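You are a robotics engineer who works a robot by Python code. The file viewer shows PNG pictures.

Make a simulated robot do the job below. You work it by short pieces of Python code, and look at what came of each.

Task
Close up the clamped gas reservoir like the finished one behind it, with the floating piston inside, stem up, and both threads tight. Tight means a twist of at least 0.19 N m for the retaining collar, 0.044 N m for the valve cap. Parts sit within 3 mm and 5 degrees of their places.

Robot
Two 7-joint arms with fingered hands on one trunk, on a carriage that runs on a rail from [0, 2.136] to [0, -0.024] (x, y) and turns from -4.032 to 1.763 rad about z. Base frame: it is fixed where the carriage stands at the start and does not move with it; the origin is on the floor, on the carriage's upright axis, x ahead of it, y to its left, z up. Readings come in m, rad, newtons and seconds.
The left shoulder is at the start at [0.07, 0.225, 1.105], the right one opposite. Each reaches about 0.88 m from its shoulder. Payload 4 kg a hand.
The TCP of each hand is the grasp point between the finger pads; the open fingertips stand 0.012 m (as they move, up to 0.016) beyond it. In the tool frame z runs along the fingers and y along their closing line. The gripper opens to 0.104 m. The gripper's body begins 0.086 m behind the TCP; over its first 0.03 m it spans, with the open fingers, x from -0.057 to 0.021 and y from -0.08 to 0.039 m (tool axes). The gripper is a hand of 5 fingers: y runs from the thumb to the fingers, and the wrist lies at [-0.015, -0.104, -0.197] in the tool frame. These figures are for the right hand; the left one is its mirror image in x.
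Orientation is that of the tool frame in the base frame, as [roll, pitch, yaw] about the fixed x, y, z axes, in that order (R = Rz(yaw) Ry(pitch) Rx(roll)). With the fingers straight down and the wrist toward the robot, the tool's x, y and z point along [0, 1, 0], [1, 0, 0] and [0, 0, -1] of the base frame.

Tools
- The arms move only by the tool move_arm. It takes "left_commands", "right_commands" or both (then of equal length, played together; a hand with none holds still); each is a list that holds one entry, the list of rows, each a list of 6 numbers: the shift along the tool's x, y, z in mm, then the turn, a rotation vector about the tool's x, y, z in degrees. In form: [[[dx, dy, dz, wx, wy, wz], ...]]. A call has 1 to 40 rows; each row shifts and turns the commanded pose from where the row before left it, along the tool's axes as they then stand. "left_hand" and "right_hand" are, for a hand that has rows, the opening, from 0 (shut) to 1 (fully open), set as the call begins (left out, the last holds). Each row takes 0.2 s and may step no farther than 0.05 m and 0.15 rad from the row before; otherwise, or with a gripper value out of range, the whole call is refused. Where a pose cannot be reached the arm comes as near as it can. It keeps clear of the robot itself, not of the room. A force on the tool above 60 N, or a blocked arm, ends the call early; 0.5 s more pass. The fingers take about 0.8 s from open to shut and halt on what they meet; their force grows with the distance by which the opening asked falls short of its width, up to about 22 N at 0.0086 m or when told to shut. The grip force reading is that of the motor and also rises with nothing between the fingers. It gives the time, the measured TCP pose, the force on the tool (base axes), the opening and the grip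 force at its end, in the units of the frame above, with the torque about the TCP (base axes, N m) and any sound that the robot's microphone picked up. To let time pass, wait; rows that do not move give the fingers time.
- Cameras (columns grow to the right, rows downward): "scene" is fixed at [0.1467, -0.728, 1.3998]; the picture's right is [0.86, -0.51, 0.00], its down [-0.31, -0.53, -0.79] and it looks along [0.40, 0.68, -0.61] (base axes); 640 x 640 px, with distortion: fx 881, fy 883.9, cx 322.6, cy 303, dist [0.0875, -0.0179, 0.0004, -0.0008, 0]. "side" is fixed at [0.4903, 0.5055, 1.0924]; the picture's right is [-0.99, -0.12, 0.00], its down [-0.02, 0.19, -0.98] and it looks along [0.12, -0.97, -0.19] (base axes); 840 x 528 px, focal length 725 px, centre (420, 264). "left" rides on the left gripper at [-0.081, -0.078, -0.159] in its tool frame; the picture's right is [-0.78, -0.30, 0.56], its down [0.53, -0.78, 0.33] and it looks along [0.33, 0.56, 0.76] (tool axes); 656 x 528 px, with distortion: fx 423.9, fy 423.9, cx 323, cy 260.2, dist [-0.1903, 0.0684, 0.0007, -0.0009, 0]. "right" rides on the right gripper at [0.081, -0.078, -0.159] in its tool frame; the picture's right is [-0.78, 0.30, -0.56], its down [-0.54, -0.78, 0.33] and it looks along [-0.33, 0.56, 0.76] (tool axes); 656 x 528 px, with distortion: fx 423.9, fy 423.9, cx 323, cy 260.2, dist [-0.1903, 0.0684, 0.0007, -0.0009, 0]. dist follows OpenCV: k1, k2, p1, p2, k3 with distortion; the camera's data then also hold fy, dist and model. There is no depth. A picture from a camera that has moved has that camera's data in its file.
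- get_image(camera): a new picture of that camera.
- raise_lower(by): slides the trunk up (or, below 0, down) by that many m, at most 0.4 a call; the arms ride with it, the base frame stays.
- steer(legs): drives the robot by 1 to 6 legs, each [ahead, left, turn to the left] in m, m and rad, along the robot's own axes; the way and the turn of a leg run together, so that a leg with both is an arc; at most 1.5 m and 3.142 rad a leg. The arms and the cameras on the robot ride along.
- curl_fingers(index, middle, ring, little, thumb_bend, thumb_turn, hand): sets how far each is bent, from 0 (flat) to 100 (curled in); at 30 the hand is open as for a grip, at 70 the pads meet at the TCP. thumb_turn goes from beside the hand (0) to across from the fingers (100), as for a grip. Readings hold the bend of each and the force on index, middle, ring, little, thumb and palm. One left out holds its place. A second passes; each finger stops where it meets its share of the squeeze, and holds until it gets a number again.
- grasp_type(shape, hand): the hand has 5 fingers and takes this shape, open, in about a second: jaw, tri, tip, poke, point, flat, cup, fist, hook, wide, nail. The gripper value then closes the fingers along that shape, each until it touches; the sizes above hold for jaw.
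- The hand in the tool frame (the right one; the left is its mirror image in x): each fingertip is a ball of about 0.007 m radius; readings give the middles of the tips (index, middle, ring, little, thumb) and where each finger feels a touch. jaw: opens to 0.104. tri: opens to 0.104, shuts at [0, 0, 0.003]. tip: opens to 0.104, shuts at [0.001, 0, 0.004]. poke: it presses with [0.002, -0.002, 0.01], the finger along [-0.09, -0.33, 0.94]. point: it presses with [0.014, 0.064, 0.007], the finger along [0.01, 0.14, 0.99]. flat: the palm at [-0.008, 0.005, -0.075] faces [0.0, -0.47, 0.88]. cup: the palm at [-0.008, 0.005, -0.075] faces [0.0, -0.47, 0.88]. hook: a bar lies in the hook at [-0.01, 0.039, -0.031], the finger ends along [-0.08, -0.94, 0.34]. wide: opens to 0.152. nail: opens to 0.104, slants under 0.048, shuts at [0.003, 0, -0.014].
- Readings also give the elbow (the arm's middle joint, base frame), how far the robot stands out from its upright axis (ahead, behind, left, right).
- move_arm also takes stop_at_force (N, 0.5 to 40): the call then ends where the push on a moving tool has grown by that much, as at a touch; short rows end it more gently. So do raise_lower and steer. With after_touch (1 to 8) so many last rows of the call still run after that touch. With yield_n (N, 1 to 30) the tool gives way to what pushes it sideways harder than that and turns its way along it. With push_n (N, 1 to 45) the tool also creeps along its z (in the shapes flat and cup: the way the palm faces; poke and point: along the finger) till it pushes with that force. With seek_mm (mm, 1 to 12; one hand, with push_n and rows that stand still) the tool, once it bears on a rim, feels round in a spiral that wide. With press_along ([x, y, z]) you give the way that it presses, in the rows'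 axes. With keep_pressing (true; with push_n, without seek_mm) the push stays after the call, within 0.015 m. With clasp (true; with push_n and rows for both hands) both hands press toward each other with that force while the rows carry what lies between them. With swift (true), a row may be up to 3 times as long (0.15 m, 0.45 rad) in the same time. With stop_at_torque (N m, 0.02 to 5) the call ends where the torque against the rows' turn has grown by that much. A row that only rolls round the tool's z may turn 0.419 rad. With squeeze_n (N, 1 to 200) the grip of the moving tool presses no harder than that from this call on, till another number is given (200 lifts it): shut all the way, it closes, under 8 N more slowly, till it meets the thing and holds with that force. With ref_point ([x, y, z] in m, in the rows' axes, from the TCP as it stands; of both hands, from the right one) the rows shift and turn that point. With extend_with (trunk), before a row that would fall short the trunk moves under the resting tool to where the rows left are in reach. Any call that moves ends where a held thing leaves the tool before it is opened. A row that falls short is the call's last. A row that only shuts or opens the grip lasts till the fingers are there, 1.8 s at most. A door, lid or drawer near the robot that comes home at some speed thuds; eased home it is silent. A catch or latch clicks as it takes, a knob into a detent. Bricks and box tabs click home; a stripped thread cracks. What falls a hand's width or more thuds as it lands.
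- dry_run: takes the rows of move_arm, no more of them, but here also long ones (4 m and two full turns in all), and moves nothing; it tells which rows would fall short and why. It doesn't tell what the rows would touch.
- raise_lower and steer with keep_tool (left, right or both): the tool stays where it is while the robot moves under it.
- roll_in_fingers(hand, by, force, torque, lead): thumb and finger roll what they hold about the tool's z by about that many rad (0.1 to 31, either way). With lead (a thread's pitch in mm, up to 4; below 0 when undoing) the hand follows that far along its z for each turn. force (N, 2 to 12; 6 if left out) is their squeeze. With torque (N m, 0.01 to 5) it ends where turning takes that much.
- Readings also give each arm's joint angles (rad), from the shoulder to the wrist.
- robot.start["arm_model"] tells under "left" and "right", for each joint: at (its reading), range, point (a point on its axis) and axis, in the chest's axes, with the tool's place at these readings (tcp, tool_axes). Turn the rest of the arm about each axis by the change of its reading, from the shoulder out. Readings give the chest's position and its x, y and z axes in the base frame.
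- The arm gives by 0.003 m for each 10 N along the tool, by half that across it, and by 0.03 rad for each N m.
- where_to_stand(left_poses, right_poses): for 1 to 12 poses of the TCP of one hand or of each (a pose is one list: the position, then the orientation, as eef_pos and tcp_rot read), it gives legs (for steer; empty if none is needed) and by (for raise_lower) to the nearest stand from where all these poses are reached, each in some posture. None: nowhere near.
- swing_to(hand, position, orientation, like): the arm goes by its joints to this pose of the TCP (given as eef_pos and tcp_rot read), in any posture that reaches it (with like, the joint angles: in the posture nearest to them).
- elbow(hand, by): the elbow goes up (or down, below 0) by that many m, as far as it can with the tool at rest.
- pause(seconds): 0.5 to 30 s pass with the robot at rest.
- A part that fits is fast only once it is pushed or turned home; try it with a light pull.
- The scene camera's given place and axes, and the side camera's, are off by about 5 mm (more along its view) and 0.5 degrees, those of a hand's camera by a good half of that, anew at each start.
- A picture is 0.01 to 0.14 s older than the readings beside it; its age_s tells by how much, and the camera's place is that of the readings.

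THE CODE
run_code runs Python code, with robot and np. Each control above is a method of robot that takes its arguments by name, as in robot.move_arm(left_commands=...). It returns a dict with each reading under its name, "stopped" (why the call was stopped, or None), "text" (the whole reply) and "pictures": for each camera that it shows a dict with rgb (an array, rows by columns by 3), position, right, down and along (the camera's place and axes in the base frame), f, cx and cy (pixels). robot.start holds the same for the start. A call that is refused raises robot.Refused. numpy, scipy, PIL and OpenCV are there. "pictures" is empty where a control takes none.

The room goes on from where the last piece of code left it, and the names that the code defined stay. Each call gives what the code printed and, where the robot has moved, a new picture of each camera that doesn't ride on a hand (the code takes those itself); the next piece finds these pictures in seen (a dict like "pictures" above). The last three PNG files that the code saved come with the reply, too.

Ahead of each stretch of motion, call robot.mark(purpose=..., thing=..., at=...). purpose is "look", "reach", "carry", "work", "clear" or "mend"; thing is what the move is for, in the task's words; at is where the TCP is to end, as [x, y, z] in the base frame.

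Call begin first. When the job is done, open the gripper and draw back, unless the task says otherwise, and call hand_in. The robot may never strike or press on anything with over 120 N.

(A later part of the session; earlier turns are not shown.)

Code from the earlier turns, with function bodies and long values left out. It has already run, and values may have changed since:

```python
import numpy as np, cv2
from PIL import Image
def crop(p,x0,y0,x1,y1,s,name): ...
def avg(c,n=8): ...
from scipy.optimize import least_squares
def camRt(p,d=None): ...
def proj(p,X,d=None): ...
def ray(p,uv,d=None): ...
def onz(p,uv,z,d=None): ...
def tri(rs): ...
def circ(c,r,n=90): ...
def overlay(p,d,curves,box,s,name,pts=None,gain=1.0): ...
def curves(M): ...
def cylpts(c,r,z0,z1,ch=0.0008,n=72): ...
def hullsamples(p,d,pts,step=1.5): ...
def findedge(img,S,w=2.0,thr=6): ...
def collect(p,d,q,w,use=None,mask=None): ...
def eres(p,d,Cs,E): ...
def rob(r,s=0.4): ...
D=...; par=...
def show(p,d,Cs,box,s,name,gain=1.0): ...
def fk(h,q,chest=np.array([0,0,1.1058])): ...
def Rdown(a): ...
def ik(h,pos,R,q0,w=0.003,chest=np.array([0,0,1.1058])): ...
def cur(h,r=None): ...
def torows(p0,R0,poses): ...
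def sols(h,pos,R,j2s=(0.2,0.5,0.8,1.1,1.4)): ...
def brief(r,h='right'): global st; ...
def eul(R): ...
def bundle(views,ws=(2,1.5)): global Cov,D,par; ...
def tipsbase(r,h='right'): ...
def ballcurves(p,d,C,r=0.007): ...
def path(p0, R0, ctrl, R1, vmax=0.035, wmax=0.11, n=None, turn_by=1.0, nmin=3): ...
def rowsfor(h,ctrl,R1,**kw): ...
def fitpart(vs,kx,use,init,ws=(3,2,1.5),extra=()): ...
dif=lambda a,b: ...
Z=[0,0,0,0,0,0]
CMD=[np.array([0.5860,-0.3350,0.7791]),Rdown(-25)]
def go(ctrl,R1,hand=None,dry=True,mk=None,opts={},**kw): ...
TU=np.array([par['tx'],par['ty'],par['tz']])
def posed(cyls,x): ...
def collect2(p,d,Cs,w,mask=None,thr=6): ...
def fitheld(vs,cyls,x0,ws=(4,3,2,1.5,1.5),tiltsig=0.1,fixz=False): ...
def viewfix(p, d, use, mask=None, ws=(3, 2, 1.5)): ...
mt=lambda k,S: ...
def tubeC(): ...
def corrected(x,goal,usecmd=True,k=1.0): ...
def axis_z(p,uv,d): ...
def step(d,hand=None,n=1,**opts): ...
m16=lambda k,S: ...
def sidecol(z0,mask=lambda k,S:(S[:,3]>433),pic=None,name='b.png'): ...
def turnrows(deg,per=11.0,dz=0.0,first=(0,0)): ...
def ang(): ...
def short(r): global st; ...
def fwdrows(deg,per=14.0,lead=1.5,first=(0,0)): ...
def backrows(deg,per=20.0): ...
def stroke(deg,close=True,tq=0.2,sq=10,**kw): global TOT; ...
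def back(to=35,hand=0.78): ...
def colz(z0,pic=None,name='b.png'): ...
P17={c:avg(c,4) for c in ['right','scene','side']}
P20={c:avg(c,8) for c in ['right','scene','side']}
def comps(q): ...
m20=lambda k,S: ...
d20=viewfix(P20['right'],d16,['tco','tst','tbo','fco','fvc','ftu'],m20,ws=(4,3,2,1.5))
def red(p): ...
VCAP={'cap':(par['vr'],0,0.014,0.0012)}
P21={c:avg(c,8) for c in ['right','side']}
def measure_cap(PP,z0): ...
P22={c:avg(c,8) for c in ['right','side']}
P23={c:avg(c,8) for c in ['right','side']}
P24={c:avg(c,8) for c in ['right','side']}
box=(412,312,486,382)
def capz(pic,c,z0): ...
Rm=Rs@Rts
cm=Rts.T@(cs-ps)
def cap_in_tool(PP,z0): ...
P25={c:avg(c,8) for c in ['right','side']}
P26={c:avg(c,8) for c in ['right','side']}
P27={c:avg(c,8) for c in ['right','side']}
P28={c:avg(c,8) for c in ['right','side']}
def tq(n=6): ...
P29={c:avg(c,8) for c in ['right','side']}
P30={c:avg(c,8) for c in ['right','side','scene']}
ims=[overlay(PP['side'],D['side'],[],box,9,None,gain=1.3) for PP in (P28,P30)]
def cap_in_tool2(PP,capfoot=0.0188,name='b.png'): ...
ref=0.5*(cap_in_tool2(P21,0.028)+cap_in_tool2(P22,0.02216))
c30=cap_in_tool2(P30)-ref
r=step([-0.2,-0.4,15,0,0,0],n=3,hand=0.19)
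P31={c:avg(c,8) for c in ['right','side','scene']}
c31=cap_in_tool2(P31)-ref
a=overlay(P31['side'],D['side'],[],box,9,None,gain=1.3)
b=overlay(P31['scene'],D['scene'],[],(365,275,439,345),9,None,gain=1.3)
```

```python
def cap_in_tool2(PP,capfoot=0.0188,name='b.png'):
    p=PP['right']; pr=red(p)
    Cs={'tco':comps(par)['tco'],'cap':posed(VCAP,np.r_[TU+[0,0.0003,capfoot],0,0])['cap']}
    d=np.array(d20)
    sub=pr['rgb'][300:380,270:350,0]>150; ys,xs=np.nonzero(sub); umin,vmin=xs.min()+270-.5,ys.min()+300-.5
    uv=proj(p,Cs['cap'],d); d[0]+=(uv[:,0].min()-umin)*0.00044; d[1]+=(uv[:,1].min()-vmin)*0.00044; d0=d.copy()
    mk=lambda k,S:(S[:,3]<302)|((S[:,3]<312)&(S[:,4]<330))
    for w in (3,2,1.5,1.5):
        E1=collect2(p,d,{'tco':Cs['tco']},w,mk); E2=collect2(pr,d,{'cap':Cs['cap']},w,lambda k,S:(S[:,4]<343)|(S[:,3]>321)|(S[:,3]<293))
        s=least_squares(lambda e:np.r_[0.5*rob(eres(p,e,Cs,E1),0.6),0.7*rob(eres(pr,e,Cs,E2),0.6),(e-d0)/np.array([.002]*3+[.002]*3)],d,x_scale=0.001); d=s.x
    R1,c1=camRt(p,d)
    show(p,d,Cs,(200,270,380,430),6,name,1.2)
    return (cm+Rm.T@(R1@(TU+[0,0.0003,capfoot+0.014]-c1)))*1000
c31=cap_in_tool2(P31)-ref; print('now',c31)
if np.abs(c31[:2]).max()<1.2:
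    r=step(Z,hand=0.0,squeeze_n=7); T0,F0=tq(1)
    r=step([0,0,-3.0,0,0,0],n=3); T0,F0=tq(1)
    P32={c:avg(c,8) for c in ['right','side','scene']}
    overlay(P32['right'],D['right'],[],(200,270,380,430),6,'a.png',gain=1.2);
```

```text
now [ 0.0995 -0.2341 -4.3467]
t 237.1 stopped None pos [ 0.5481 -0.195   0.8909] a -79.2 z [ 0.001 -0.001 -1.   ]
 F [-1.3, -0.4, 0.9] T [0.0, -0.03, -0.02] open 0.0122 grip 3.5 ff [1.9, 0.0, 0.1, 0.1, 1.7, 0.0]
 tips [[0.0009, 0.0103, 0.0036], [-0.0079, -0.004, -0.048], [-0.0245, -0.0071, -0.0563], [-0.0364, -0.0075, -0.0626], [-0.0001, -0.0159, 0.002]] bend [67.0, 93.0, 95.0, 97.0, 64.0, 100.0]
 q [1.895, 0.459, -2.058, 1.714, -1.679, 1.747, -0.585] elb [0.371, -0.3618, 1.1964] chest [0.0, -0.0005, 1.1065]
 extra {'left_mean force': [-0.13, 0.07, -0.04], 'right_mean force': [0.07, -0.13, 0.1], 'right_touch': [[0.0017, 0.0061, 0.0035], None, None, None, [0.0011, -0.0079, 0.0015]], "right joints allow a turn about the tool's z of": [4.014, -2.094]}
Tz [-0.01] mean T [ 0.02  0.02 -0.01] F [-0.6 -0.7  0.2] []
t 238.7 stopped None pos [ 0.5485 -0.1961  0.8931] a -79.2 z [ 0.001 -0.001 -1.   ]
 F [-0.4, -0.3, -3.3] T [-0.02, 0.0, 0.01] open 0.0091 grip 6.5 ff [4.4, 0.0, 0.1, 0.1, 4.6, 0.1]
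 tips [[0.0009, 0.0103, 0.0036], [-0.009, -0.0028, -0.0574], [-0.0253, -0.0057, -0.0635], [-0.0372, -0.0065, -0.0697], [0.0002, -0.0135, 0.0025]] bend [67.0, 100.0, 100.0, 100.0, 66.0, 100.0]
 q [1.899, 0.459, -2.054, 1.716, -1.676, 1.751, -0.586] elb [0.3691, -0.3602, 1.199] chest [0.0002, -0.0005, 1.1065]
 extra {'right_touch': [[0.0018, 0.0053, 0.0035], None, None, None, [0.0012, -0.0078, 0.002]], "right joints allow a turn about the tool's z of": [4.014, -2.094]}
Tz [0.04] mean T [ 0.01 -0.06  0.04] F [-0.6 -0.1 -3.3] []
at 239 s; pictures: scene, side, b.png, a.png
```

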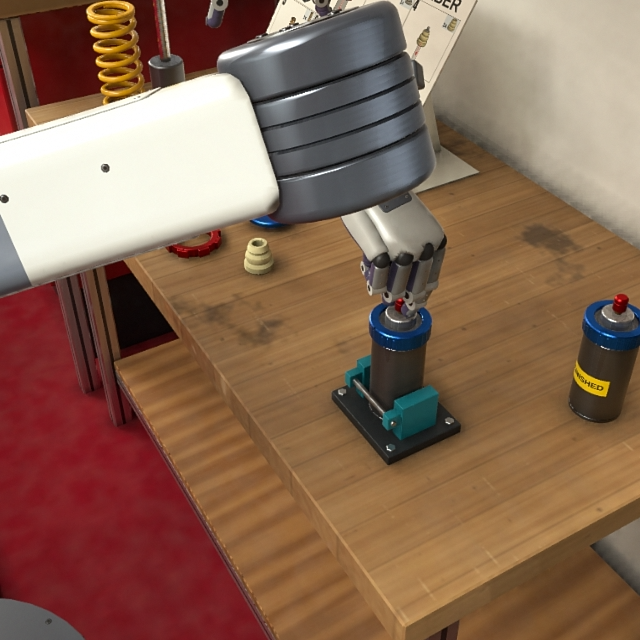

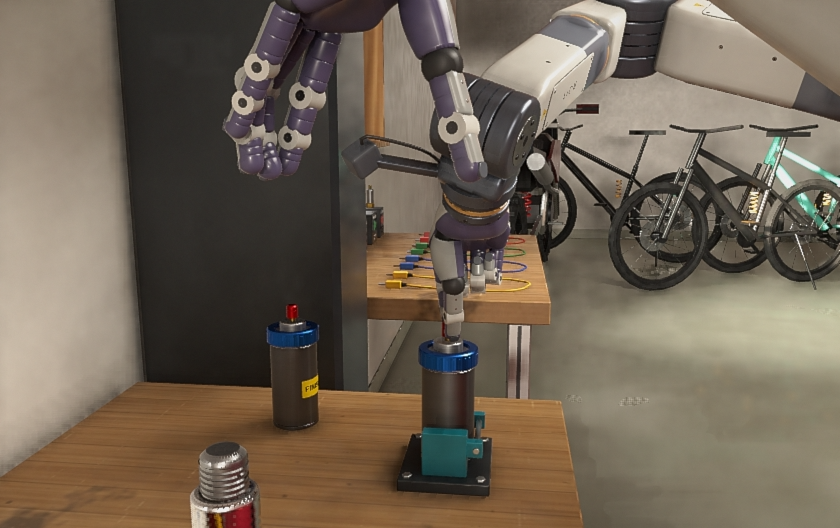

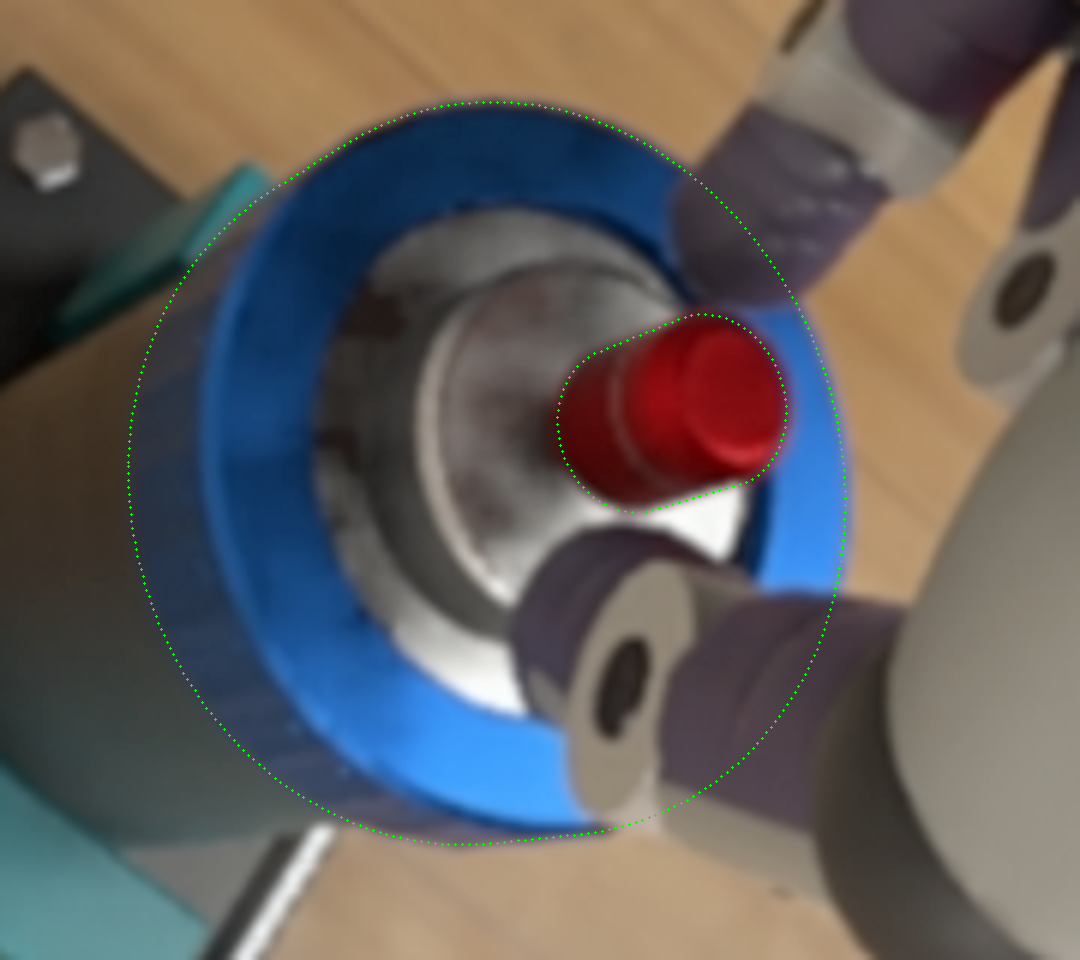

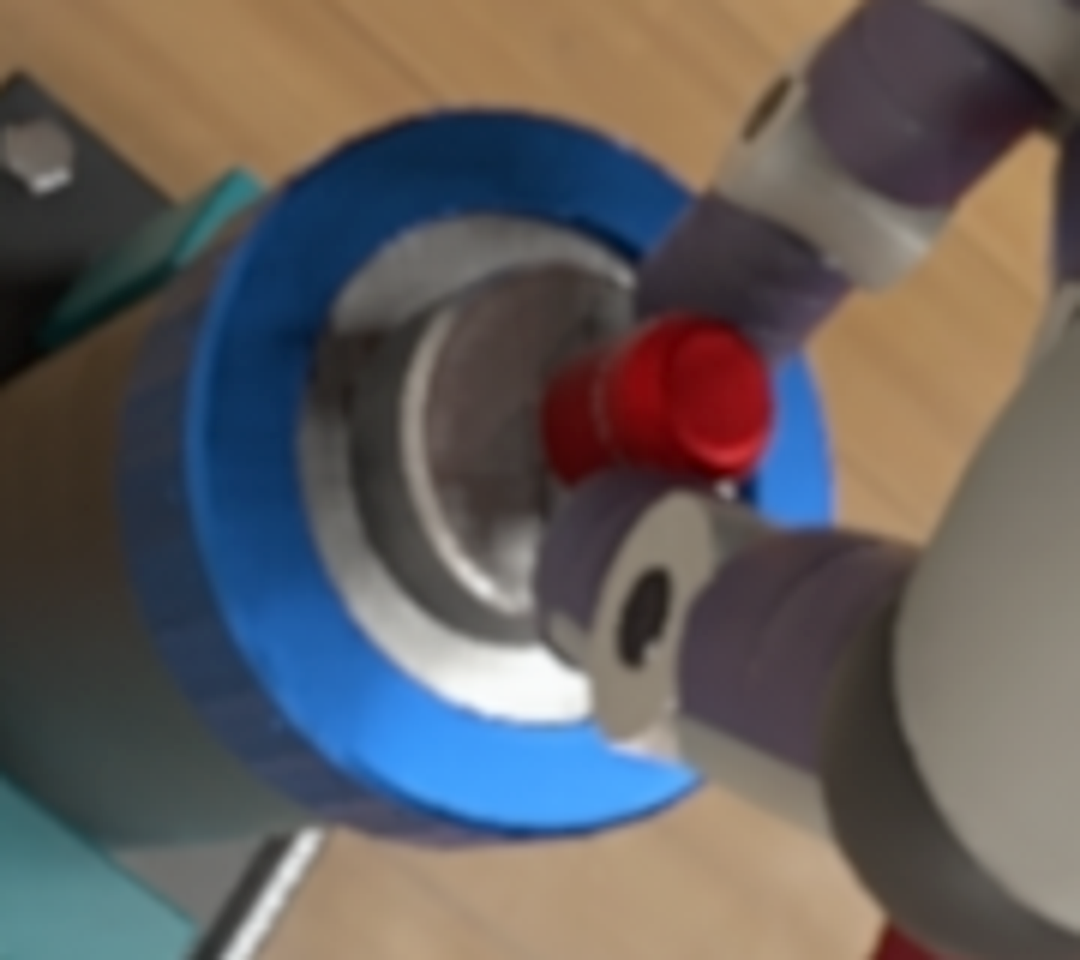

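```python
def dimg(a,b): q=dict(b); q['rgb']=np.clip(128+2*(b['rgb'].astype(int)-a['rgb']),0,255).astype(np.uint8); return q
r=step([0,-0.2,4.5,0,0,0],n=4); T0,F0=tq(1)
P33={c:avg(c,8) for c in ['right','side','scene']}
ims=[overlay(p_,D['side'],[],box,8,None,gain=1.3) for p_ in (P31['side'],P32['side'],P33['side'],dimg(P31['side'],P32['side']))]
Image.fromarray(np.vstack([np.hstack(ims[:2]),np.hstack(ims[2:])])).save('a.png')
sb=(365,285,439,355)
ims=[overlay(p_,D['scene'],[],sb,8,None,gain=1.3) for p_ in (P31['scene'],P32['scene'],P33['scene'],dimg(P31['scene'],P32['scene']))]
Image.fromarray(np.vstack([np.hstack(ims[:2]),np.hstack(ims[2:])])).save('b.png')
```

```text
t 240.3 stopped None pos [ 0.5461 -0.1955  0.8911] a -79.2 z [ 0.004 -0.003 -1.   ]
 F [-1.7, -0.8, 2.3] T [-0.01, 0.02, -0.03] open 0.0082 grip 7.2 ff [6.7, 0.1, 0.0, 0.0, 5.9, 0.0]
 tips [[0.0009, 0.0103, 0.0036], [-0.0091, -0.0025, -0.0582], [-0.025, -0.0047, -0.0647], [-0.0371, -0.0063, -0.0706], [0.0002, -0.0135, 0.0025]] bend [67.0, 100.0, 100.0, 100.0, 66.0, 100.0]
 q [1.894, 0.459, -2.056, 1.714, -1.681, 1.747, -0.583] elb [0.371, -0.3617, 1.1953] chest [-0.0003, -0.0004, 1.1065]
 extra {'right_touch': [[0.0022, 0.0044, 0.0043], None, None, None, [0.0009, -0.0078, 0.0021]], "right joints allow a turn about the tool's z of": [4.014, -2.094]}
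Tz [-0.02] mean T [-0.07  0.02 -0.02] F [-0.7 -1.   2.6] []
at 241 s; pictures: scene, side, a.png, b.png
```

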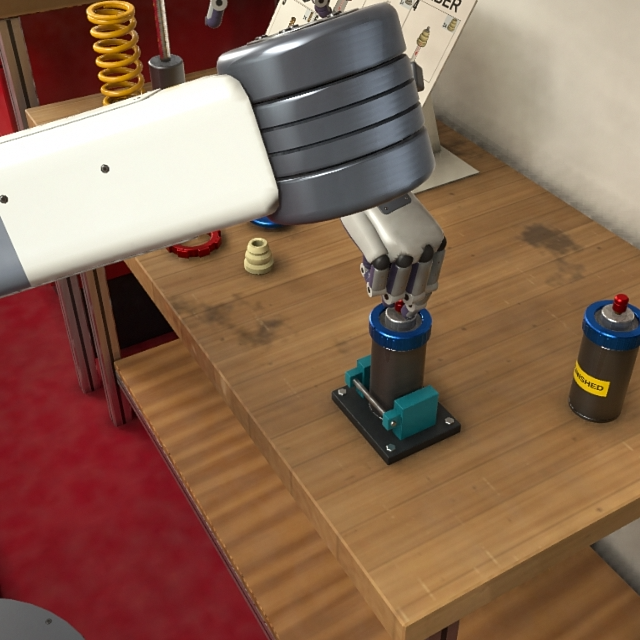

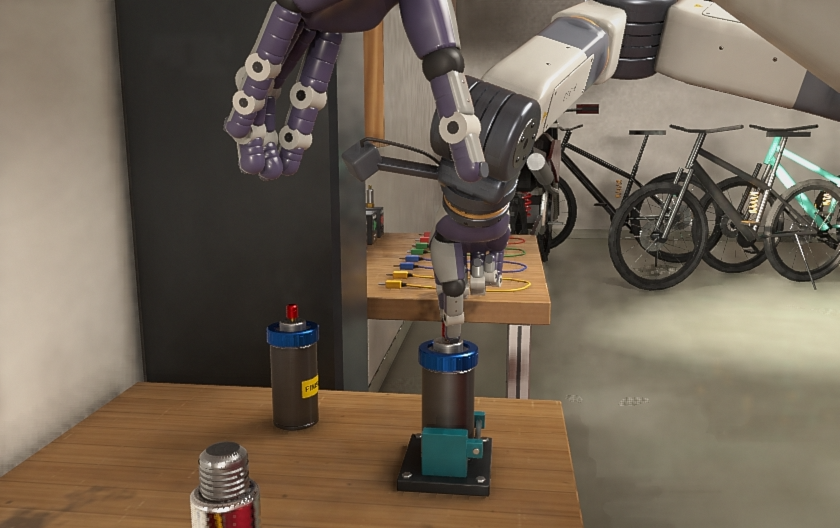

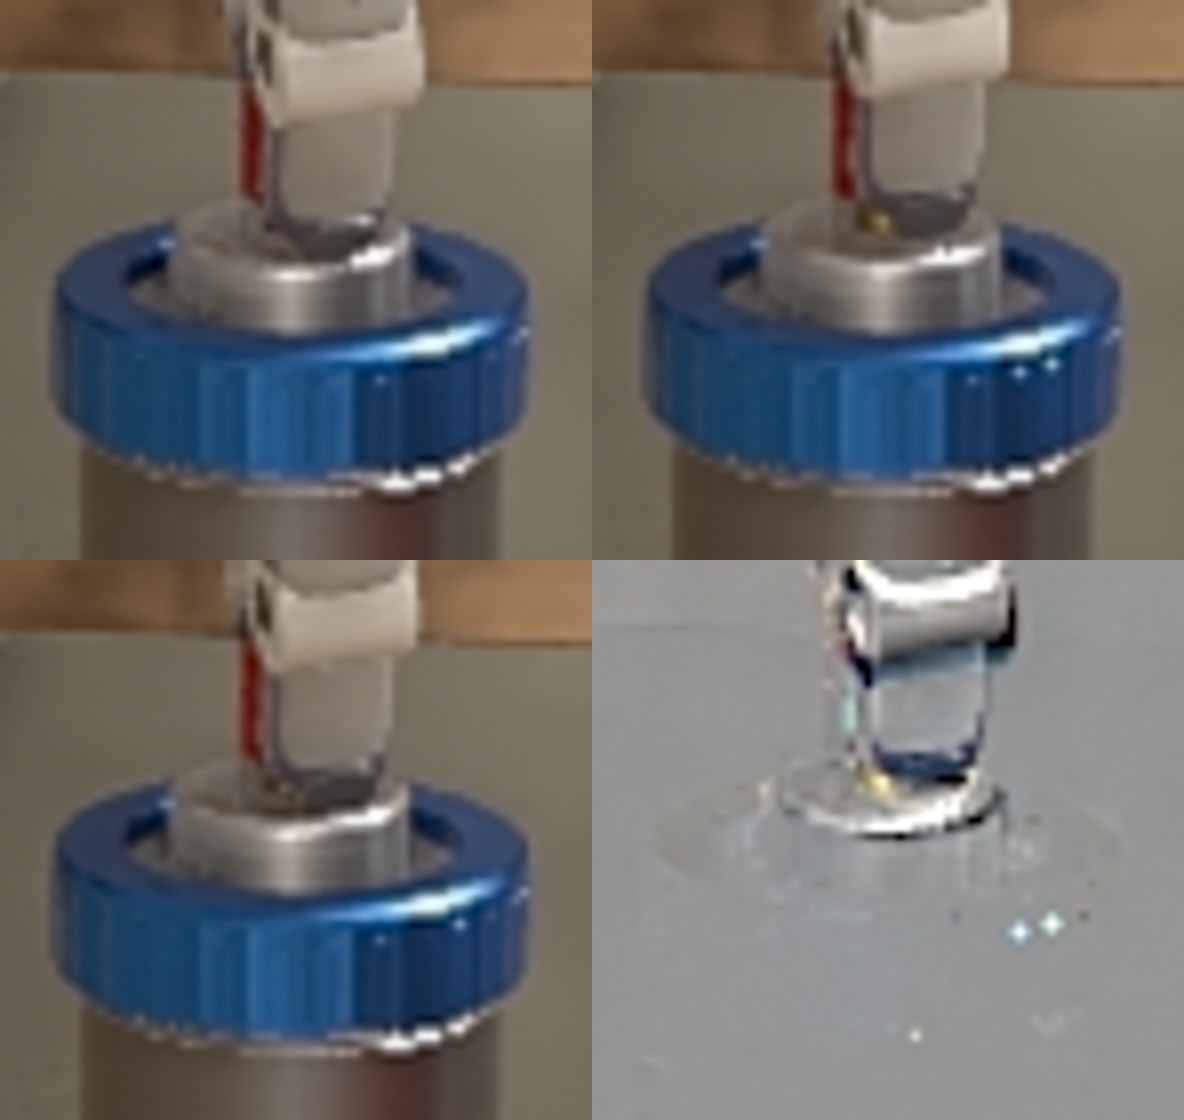

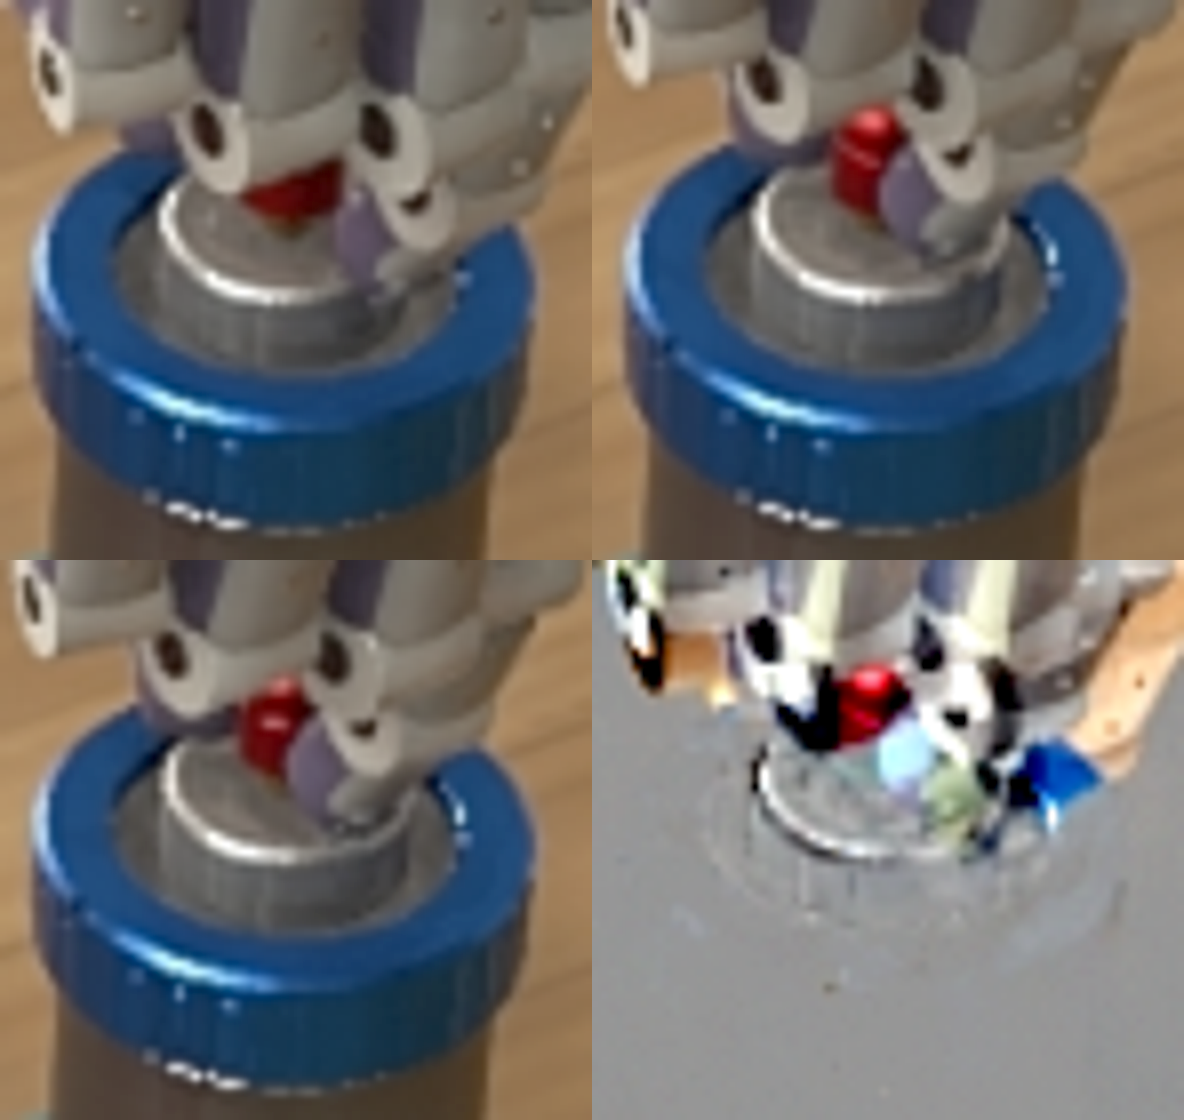

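```python
BO={'boss':(par['ebr'],-0.006,0,0.0009)}
def bossfit(PP,scene=False):
    x=np.r_[TU+[0,0,0.0143],0,0]
    vs=[(PP['side'],D['side'],lambda k,S:((S[:,3]<441)|(S[:,3]>461))&(S[:,4]<347))]
    if scene: vs.append((PP['scene'],D['scene'],lambda k,S:((S[:,3]<390)|(S[:,3]>412))&(S[:,4]>309)&(S[:,4]<322)))
    for w in (1.5,1.25):
        E=[collect2(p,d,posed(BO,x),w,m) for p,d,m in vs]
        s=least_squares(lambda u:np.r_[np.concatenate([rob(eres(p,d,posed(BO,np.r_[u,0,0]),e)) for (p,d,m),e in zip(vs,E)]),(u[1]-TU[1])/(0.01 if scene else 1e-5)],x[:3],x_scale=.001); x[:3]=s.x
    return ((x[:3]-TU)*1000).round(2)
for nm,PP in [('17 snapped',P17),('20 snapped',P20),('23 snapped',P23),('24 popped',P24),('25 push9',P25),('26',P26),('27 snap',P27),('28 snapped',P28),('29 side',P29),('30',P30),('31',P31),('32 pull',P32),('33 push',P33)]:
    print(nm,bossfit(PP), bossfit(PP,True) if nm[:2] in('17','29','30','31','32','33') else '')
ims=[overlay(PP['side'],D['side'],[],(428,332,470,358),14,None,gain=1.3) for PP in (P23,P24,P25,P26,P27,P28,P30,P32,P33)]
Image.fromarray(np.vstack([np.hstack(ims[i:i+3]) for i in (0,3,6)])).save('a.png')
```

```text
17 snapped [ 0.41  0.   14.35] [ 0.32  0.75 14.52]
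20 snapped [ 0.41  0.   14.39] 
23 snapped [ 0.41  0.   14.39] 
24 popped [-0.28  0.   14.1 ] 
25 push9 [ 0.83  0.   13.85] 
26 [ 0.69  0.   14.79] 
27 snap [ 0.38  0.   14.19] 
28 snapped [ 0.32  0.   14.35] 
Traceback (most recent call last):
  File "code65", line 12, in <module>
    print(nm,bossfit(PP), bossfit(PP,True) if nm[:2] in('17','29','30','31','32','33') else '')
                          ~~~~~~~^^^^^^^^^
  File "code65", line 6, in bossfit
    if scene: vs.append((PP['scene'],D['scene'],lambda k,S:((S[:,3]<390)|(S[:,3]>412))&(S[:,4]>309)&(S[:,4]<322)))
                         ~~^^^^^^^^^
KeyError: 'scene'
at 241 s; pictures: none, as the robot has not moved
```

```python
for nm,PP in [('29 side',P29),('30',P30),('31',P31),('32 pull',P32),('33 push',P33)]:
    print(nm,bossfit(PP), bossfit(PP,True) if 'scene' in PP else '')
ims=[overlay(PP['side'],D['side'],[],(428,332,470,358),12,None,gain=1.3) for PP in (P23,P24,P25,P26,P27,P28,P30,P32,P33)]
Image.fromarray(np.vstack([np.hstack(ims[i:i+3]) for i in (0,3,6)])).save('a.png')
ims=[overlay(PP['scene'],D['scene'],[],(378,298,424,338),11,None,gain=1.3) for PP in (P17,P30,P31,P32,P33,P33)]
Image.fromarray(np.vstack([np.hstack(ims[i:i+3]) for i in (0,3)])).save('b.png')
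```

```text
29 side [ 0.3   0.   14.33] 
30 [ 0.33  0.   14.11] [ 0.27  0.85 14.34]
31 [ 0.36  0.   14.27] [ 0.21  0.31 14.28]
32 pull [ 0.65  0.   14.23] [ 0.61  0.46 14.4 ]
33 push [ 0.63  0.   14.33] [ 0.58  0.85 14.58]
at 241 s; pictures: a.png, b.png
```

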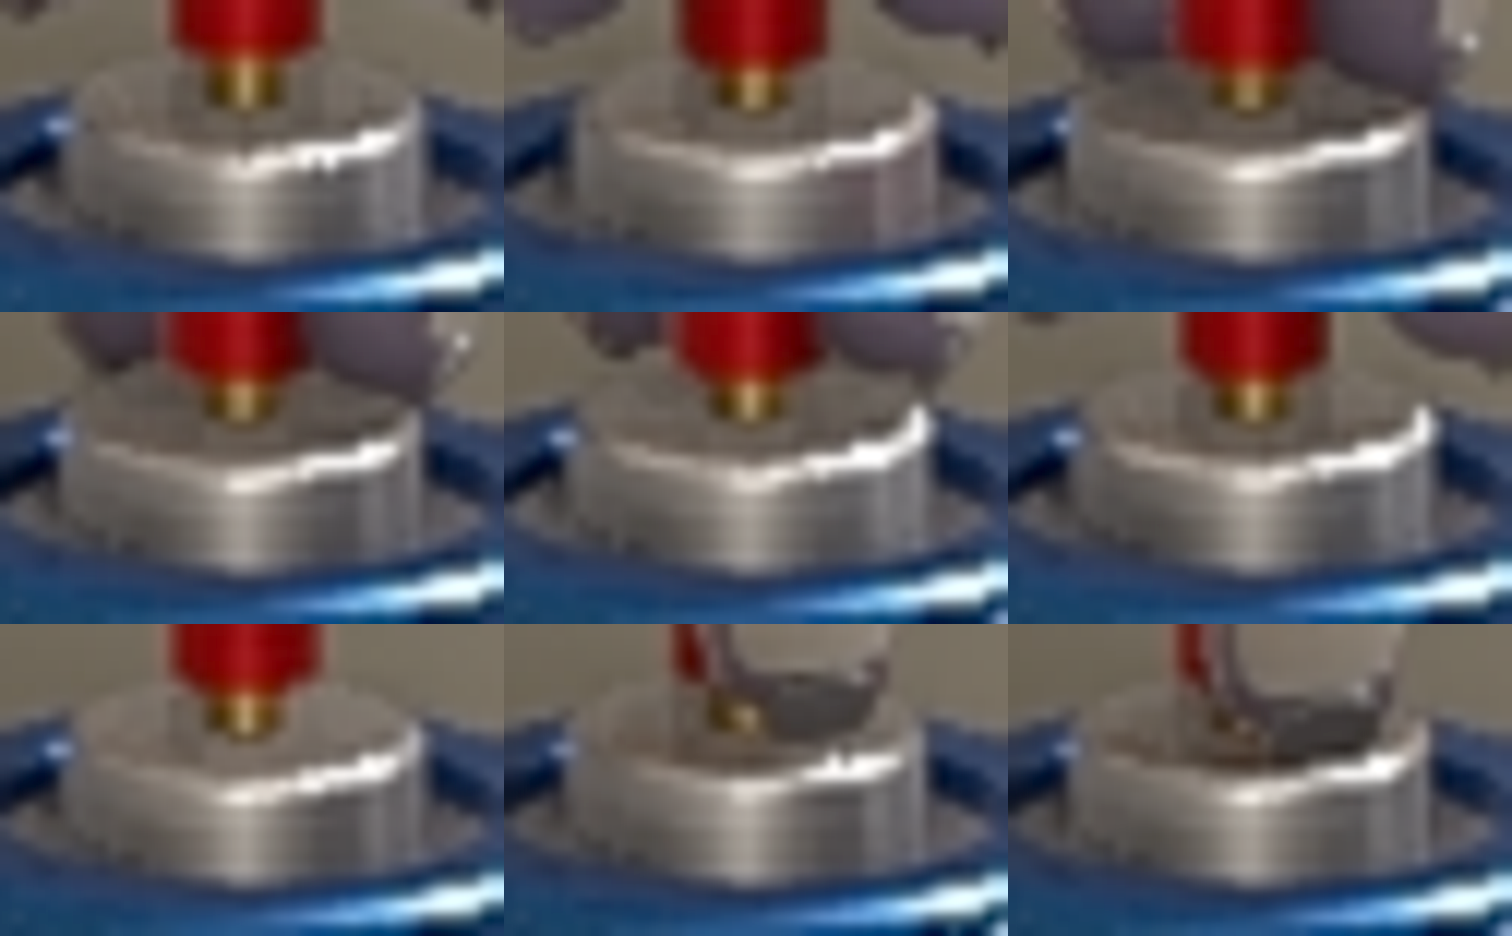

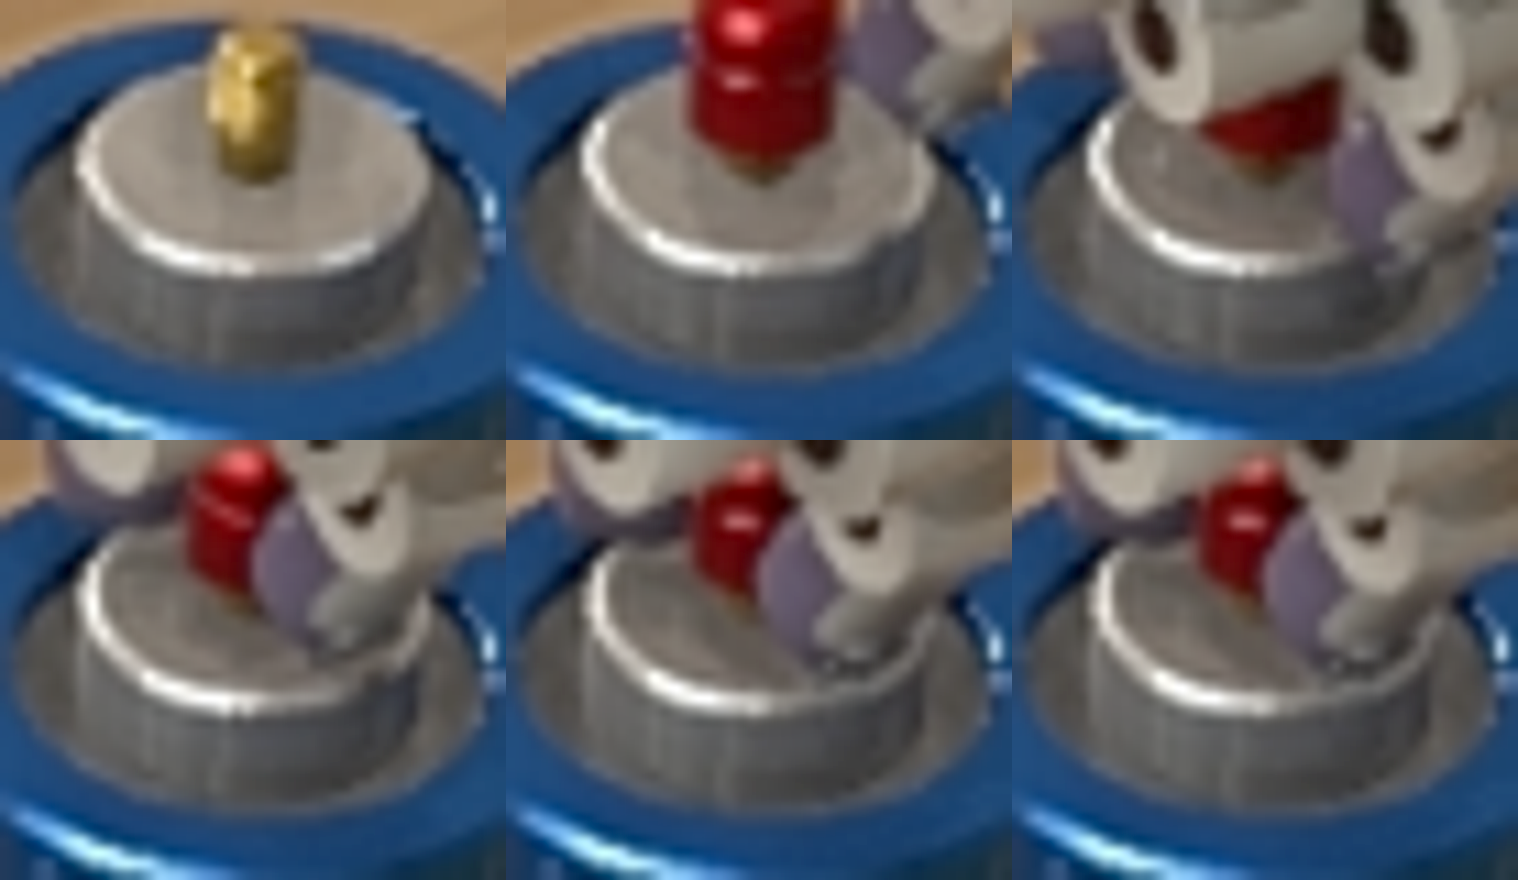

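```python
robot.mark(purpose='mend',thing='end cap',at=[0.548,-0.195,0.889])
r=robot.move_arm(right_commands=[[Z]*9],push_n=15,squeeze_n=10); brief(r); CMD[:]=cur('right')
P34={c:avg(c,6) for c in ['right','side','scene']}
print(bossfit(P34),bossfit(P34,True))
a=overlay(P34['side'],D['side'],[],box,9,None,gain=1.3); b=overlay(P34['scene'],D['scene'],[],(365,275,439,345),9,None,gain=1.3)
Image.fromarray(np.hstack([a,b])).save('a.png'); overlay(P34['right'],D['right'],[],(200,270,380,430),5,'b.png',gain=1.2);
```

```text
t 242.7 stopped None pos [ 0.5478 -0.1955  0.8902] a -79.5 z [ 0.011 -0.008 -1.   ]
 F [-4.3, -2.8, 15.5] T [-0.07, -0.03, -0.01] open 0.0086 grip 9.9 ff [18.4, 0.0, 0.1, 0.1, 10.7, 0.0]
 tips [[0.0008, 0.0088, 0.0036], [-0.0091, -0.0025, -0.0582], [-0.025, -0.0047, -0.0647], [-0.0371, -0.0063, -0.0706], [0.0002, -0.0135, 0.0025]] bend [68.0, 100.0, 100.0, 100.0, 66.0, 100.0]
 q [1.888, 0.457, -2.059, 1.712, -1.688, 1.747, -0.579] elb [0.3692, -0.3582, 1.1975] chest [-0.0016, -0.0003, 1.1064]
 extra {'left_mean force': [0.1, -0.11, -0.1], 'right_mean force': [-3.08, -2.03, 12.84], 'right_touch': [[0.0026, 0.0083, 0.0081], None, None, None, [0.0009, -0.0076, 0.003]], "right joints allow a turn about the tool's z of": [4.014, -2.094], 'heard': 'snap'}
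[ 0.33  0.   14.43] [ 0.28  0.98 14.7 ]
at 243 s; pictures: scene, side, a.png, b.png
```

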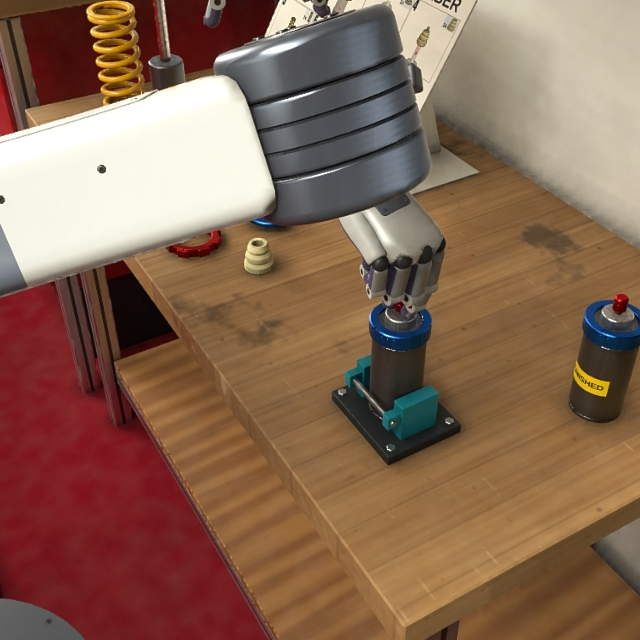

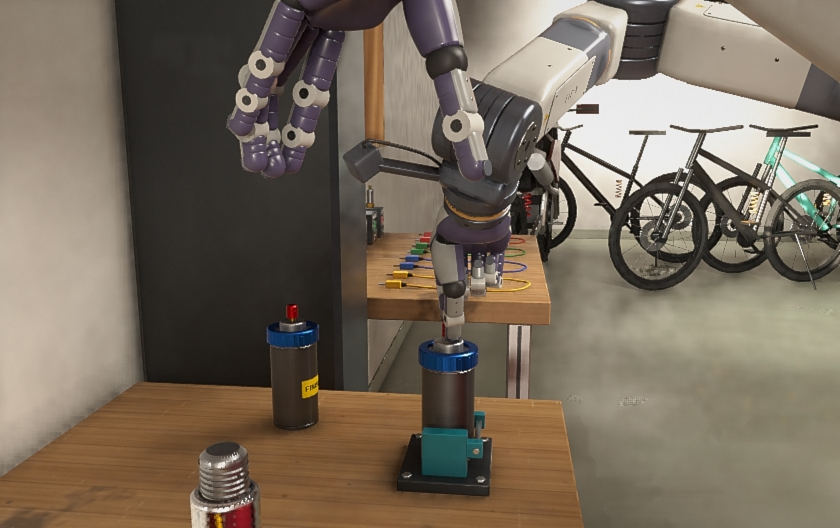

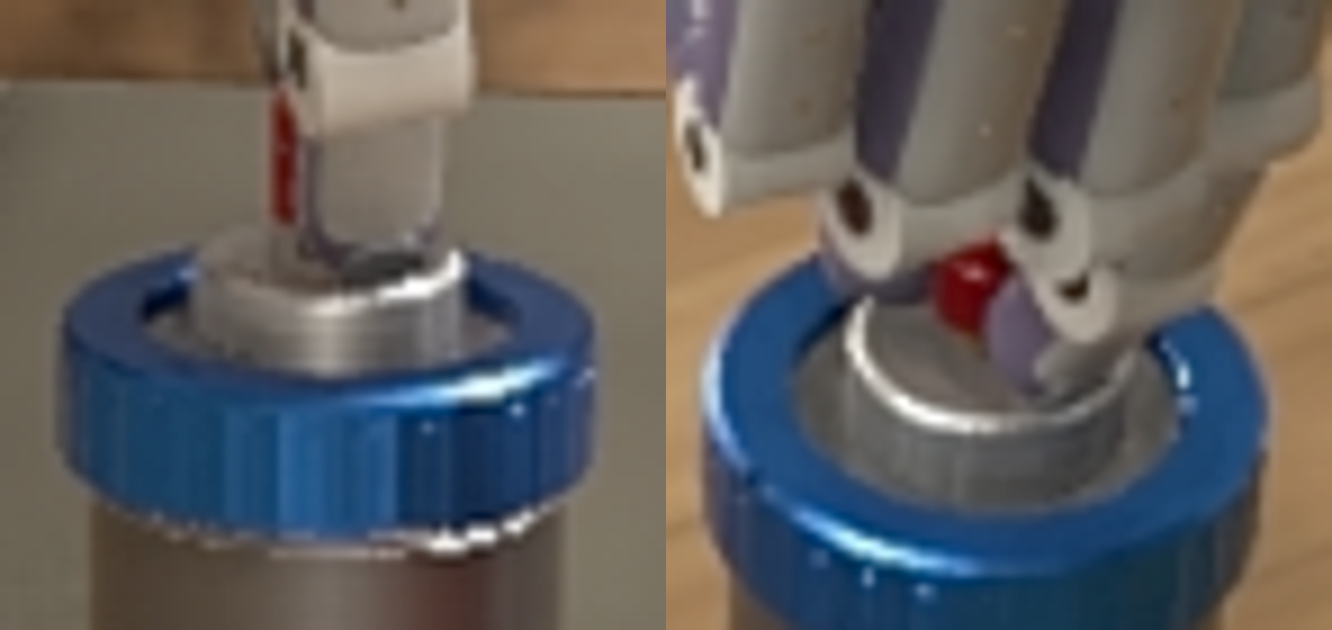

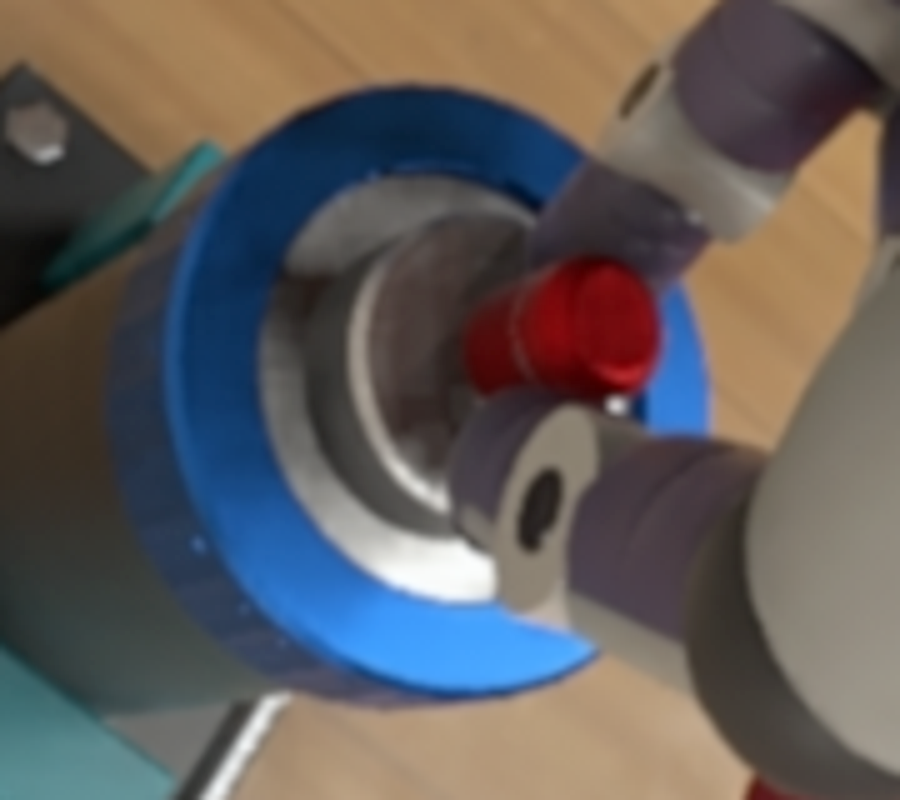

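```python
robot.mark(purpose='work',thing='valve cap',at=[0.548,-0.195,0.8925])
r=step([0,0,-6.5,0,0,0],n=3)
r=step([0,0,-3.0,0,0,0],n=2,hand=0.18)
P35={c:avg(c,8) for c in ['right']}
c35=cap_in_tool2(P35)-ref; print('now',c35)
```

```text
t 243.5 stopped None pos [ 0.5479 -0.1953  0.8906] a -79.5 z [ 0.001 -0.002 -1.   ]
 F [-1.8, -2.5, 3.7] T [0.04, -0.01, -0.01] open 0.0086 grip 9.7 ff [10.4, 0.1, 0.1, 0.0, 8.6, 0.0]
 tips [[0.0008, 0.0088, 0.0036], [-0.0091, -0.0025, -0.0582], [-0.025, -0.0047, -0.0647], [-0.0371, -0.0063, -0.0706], [0.0003, -0.0124, 0.0034]] bend [68.0, 100.0, 100.0, 100.0, 66.0, 100.0]
 q [1.892, 0.459, -2.056, 1.714, -1.682, 1.749, -0.583] elb [0.3693, -0.36, 1.1947] chest [0.0003, -0.0005, 1.1068]
 extra {'right_touch': [[0.0026, 0.0041, 0.0046], None, None, None, [0.001, -0.007, 0.0025]], "right joints allow a turn about the tool's z of": [4.014, -2.094]}
t 244.4 stopped None pos [ 0.5473 -0.1946  0.8928] a -79.3 z [ 0.003 -0.001 -1.   ]
 F [0.1, 0.1, 0.2] T [0.03, -0.01, 0.0] open 0.0162 grip 0.2 ff [0.0, 0.0, 0.0, 0.1, 0.0, 0.1]
 tips [[0.0009, 0.0134, 0.0039], [-0.0091, -0.0025, -0.0582], [-0.025, -0.0047, -0.0647], [-0.0371, -0.0063, -0.0706], [-0.0014, -0.0178, 0.0038]] bend [64.0, 100.0, 100.0, 100.0, 63.0, 100.0]
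 q [1.895, 0.459, -2.053, 1.714, -1.679, 1.751, -0.586] elb [0.3686, -0.3608, 1.1947] chest [0.0007, -0.0001, 1.1069]
 extra {"right joints allow a turn about the tool's z of": [4.014, -2.094]}
now [-0.3749  0.0477 -3.3598]
at 244 s; pictures: scene, side, b.png
```

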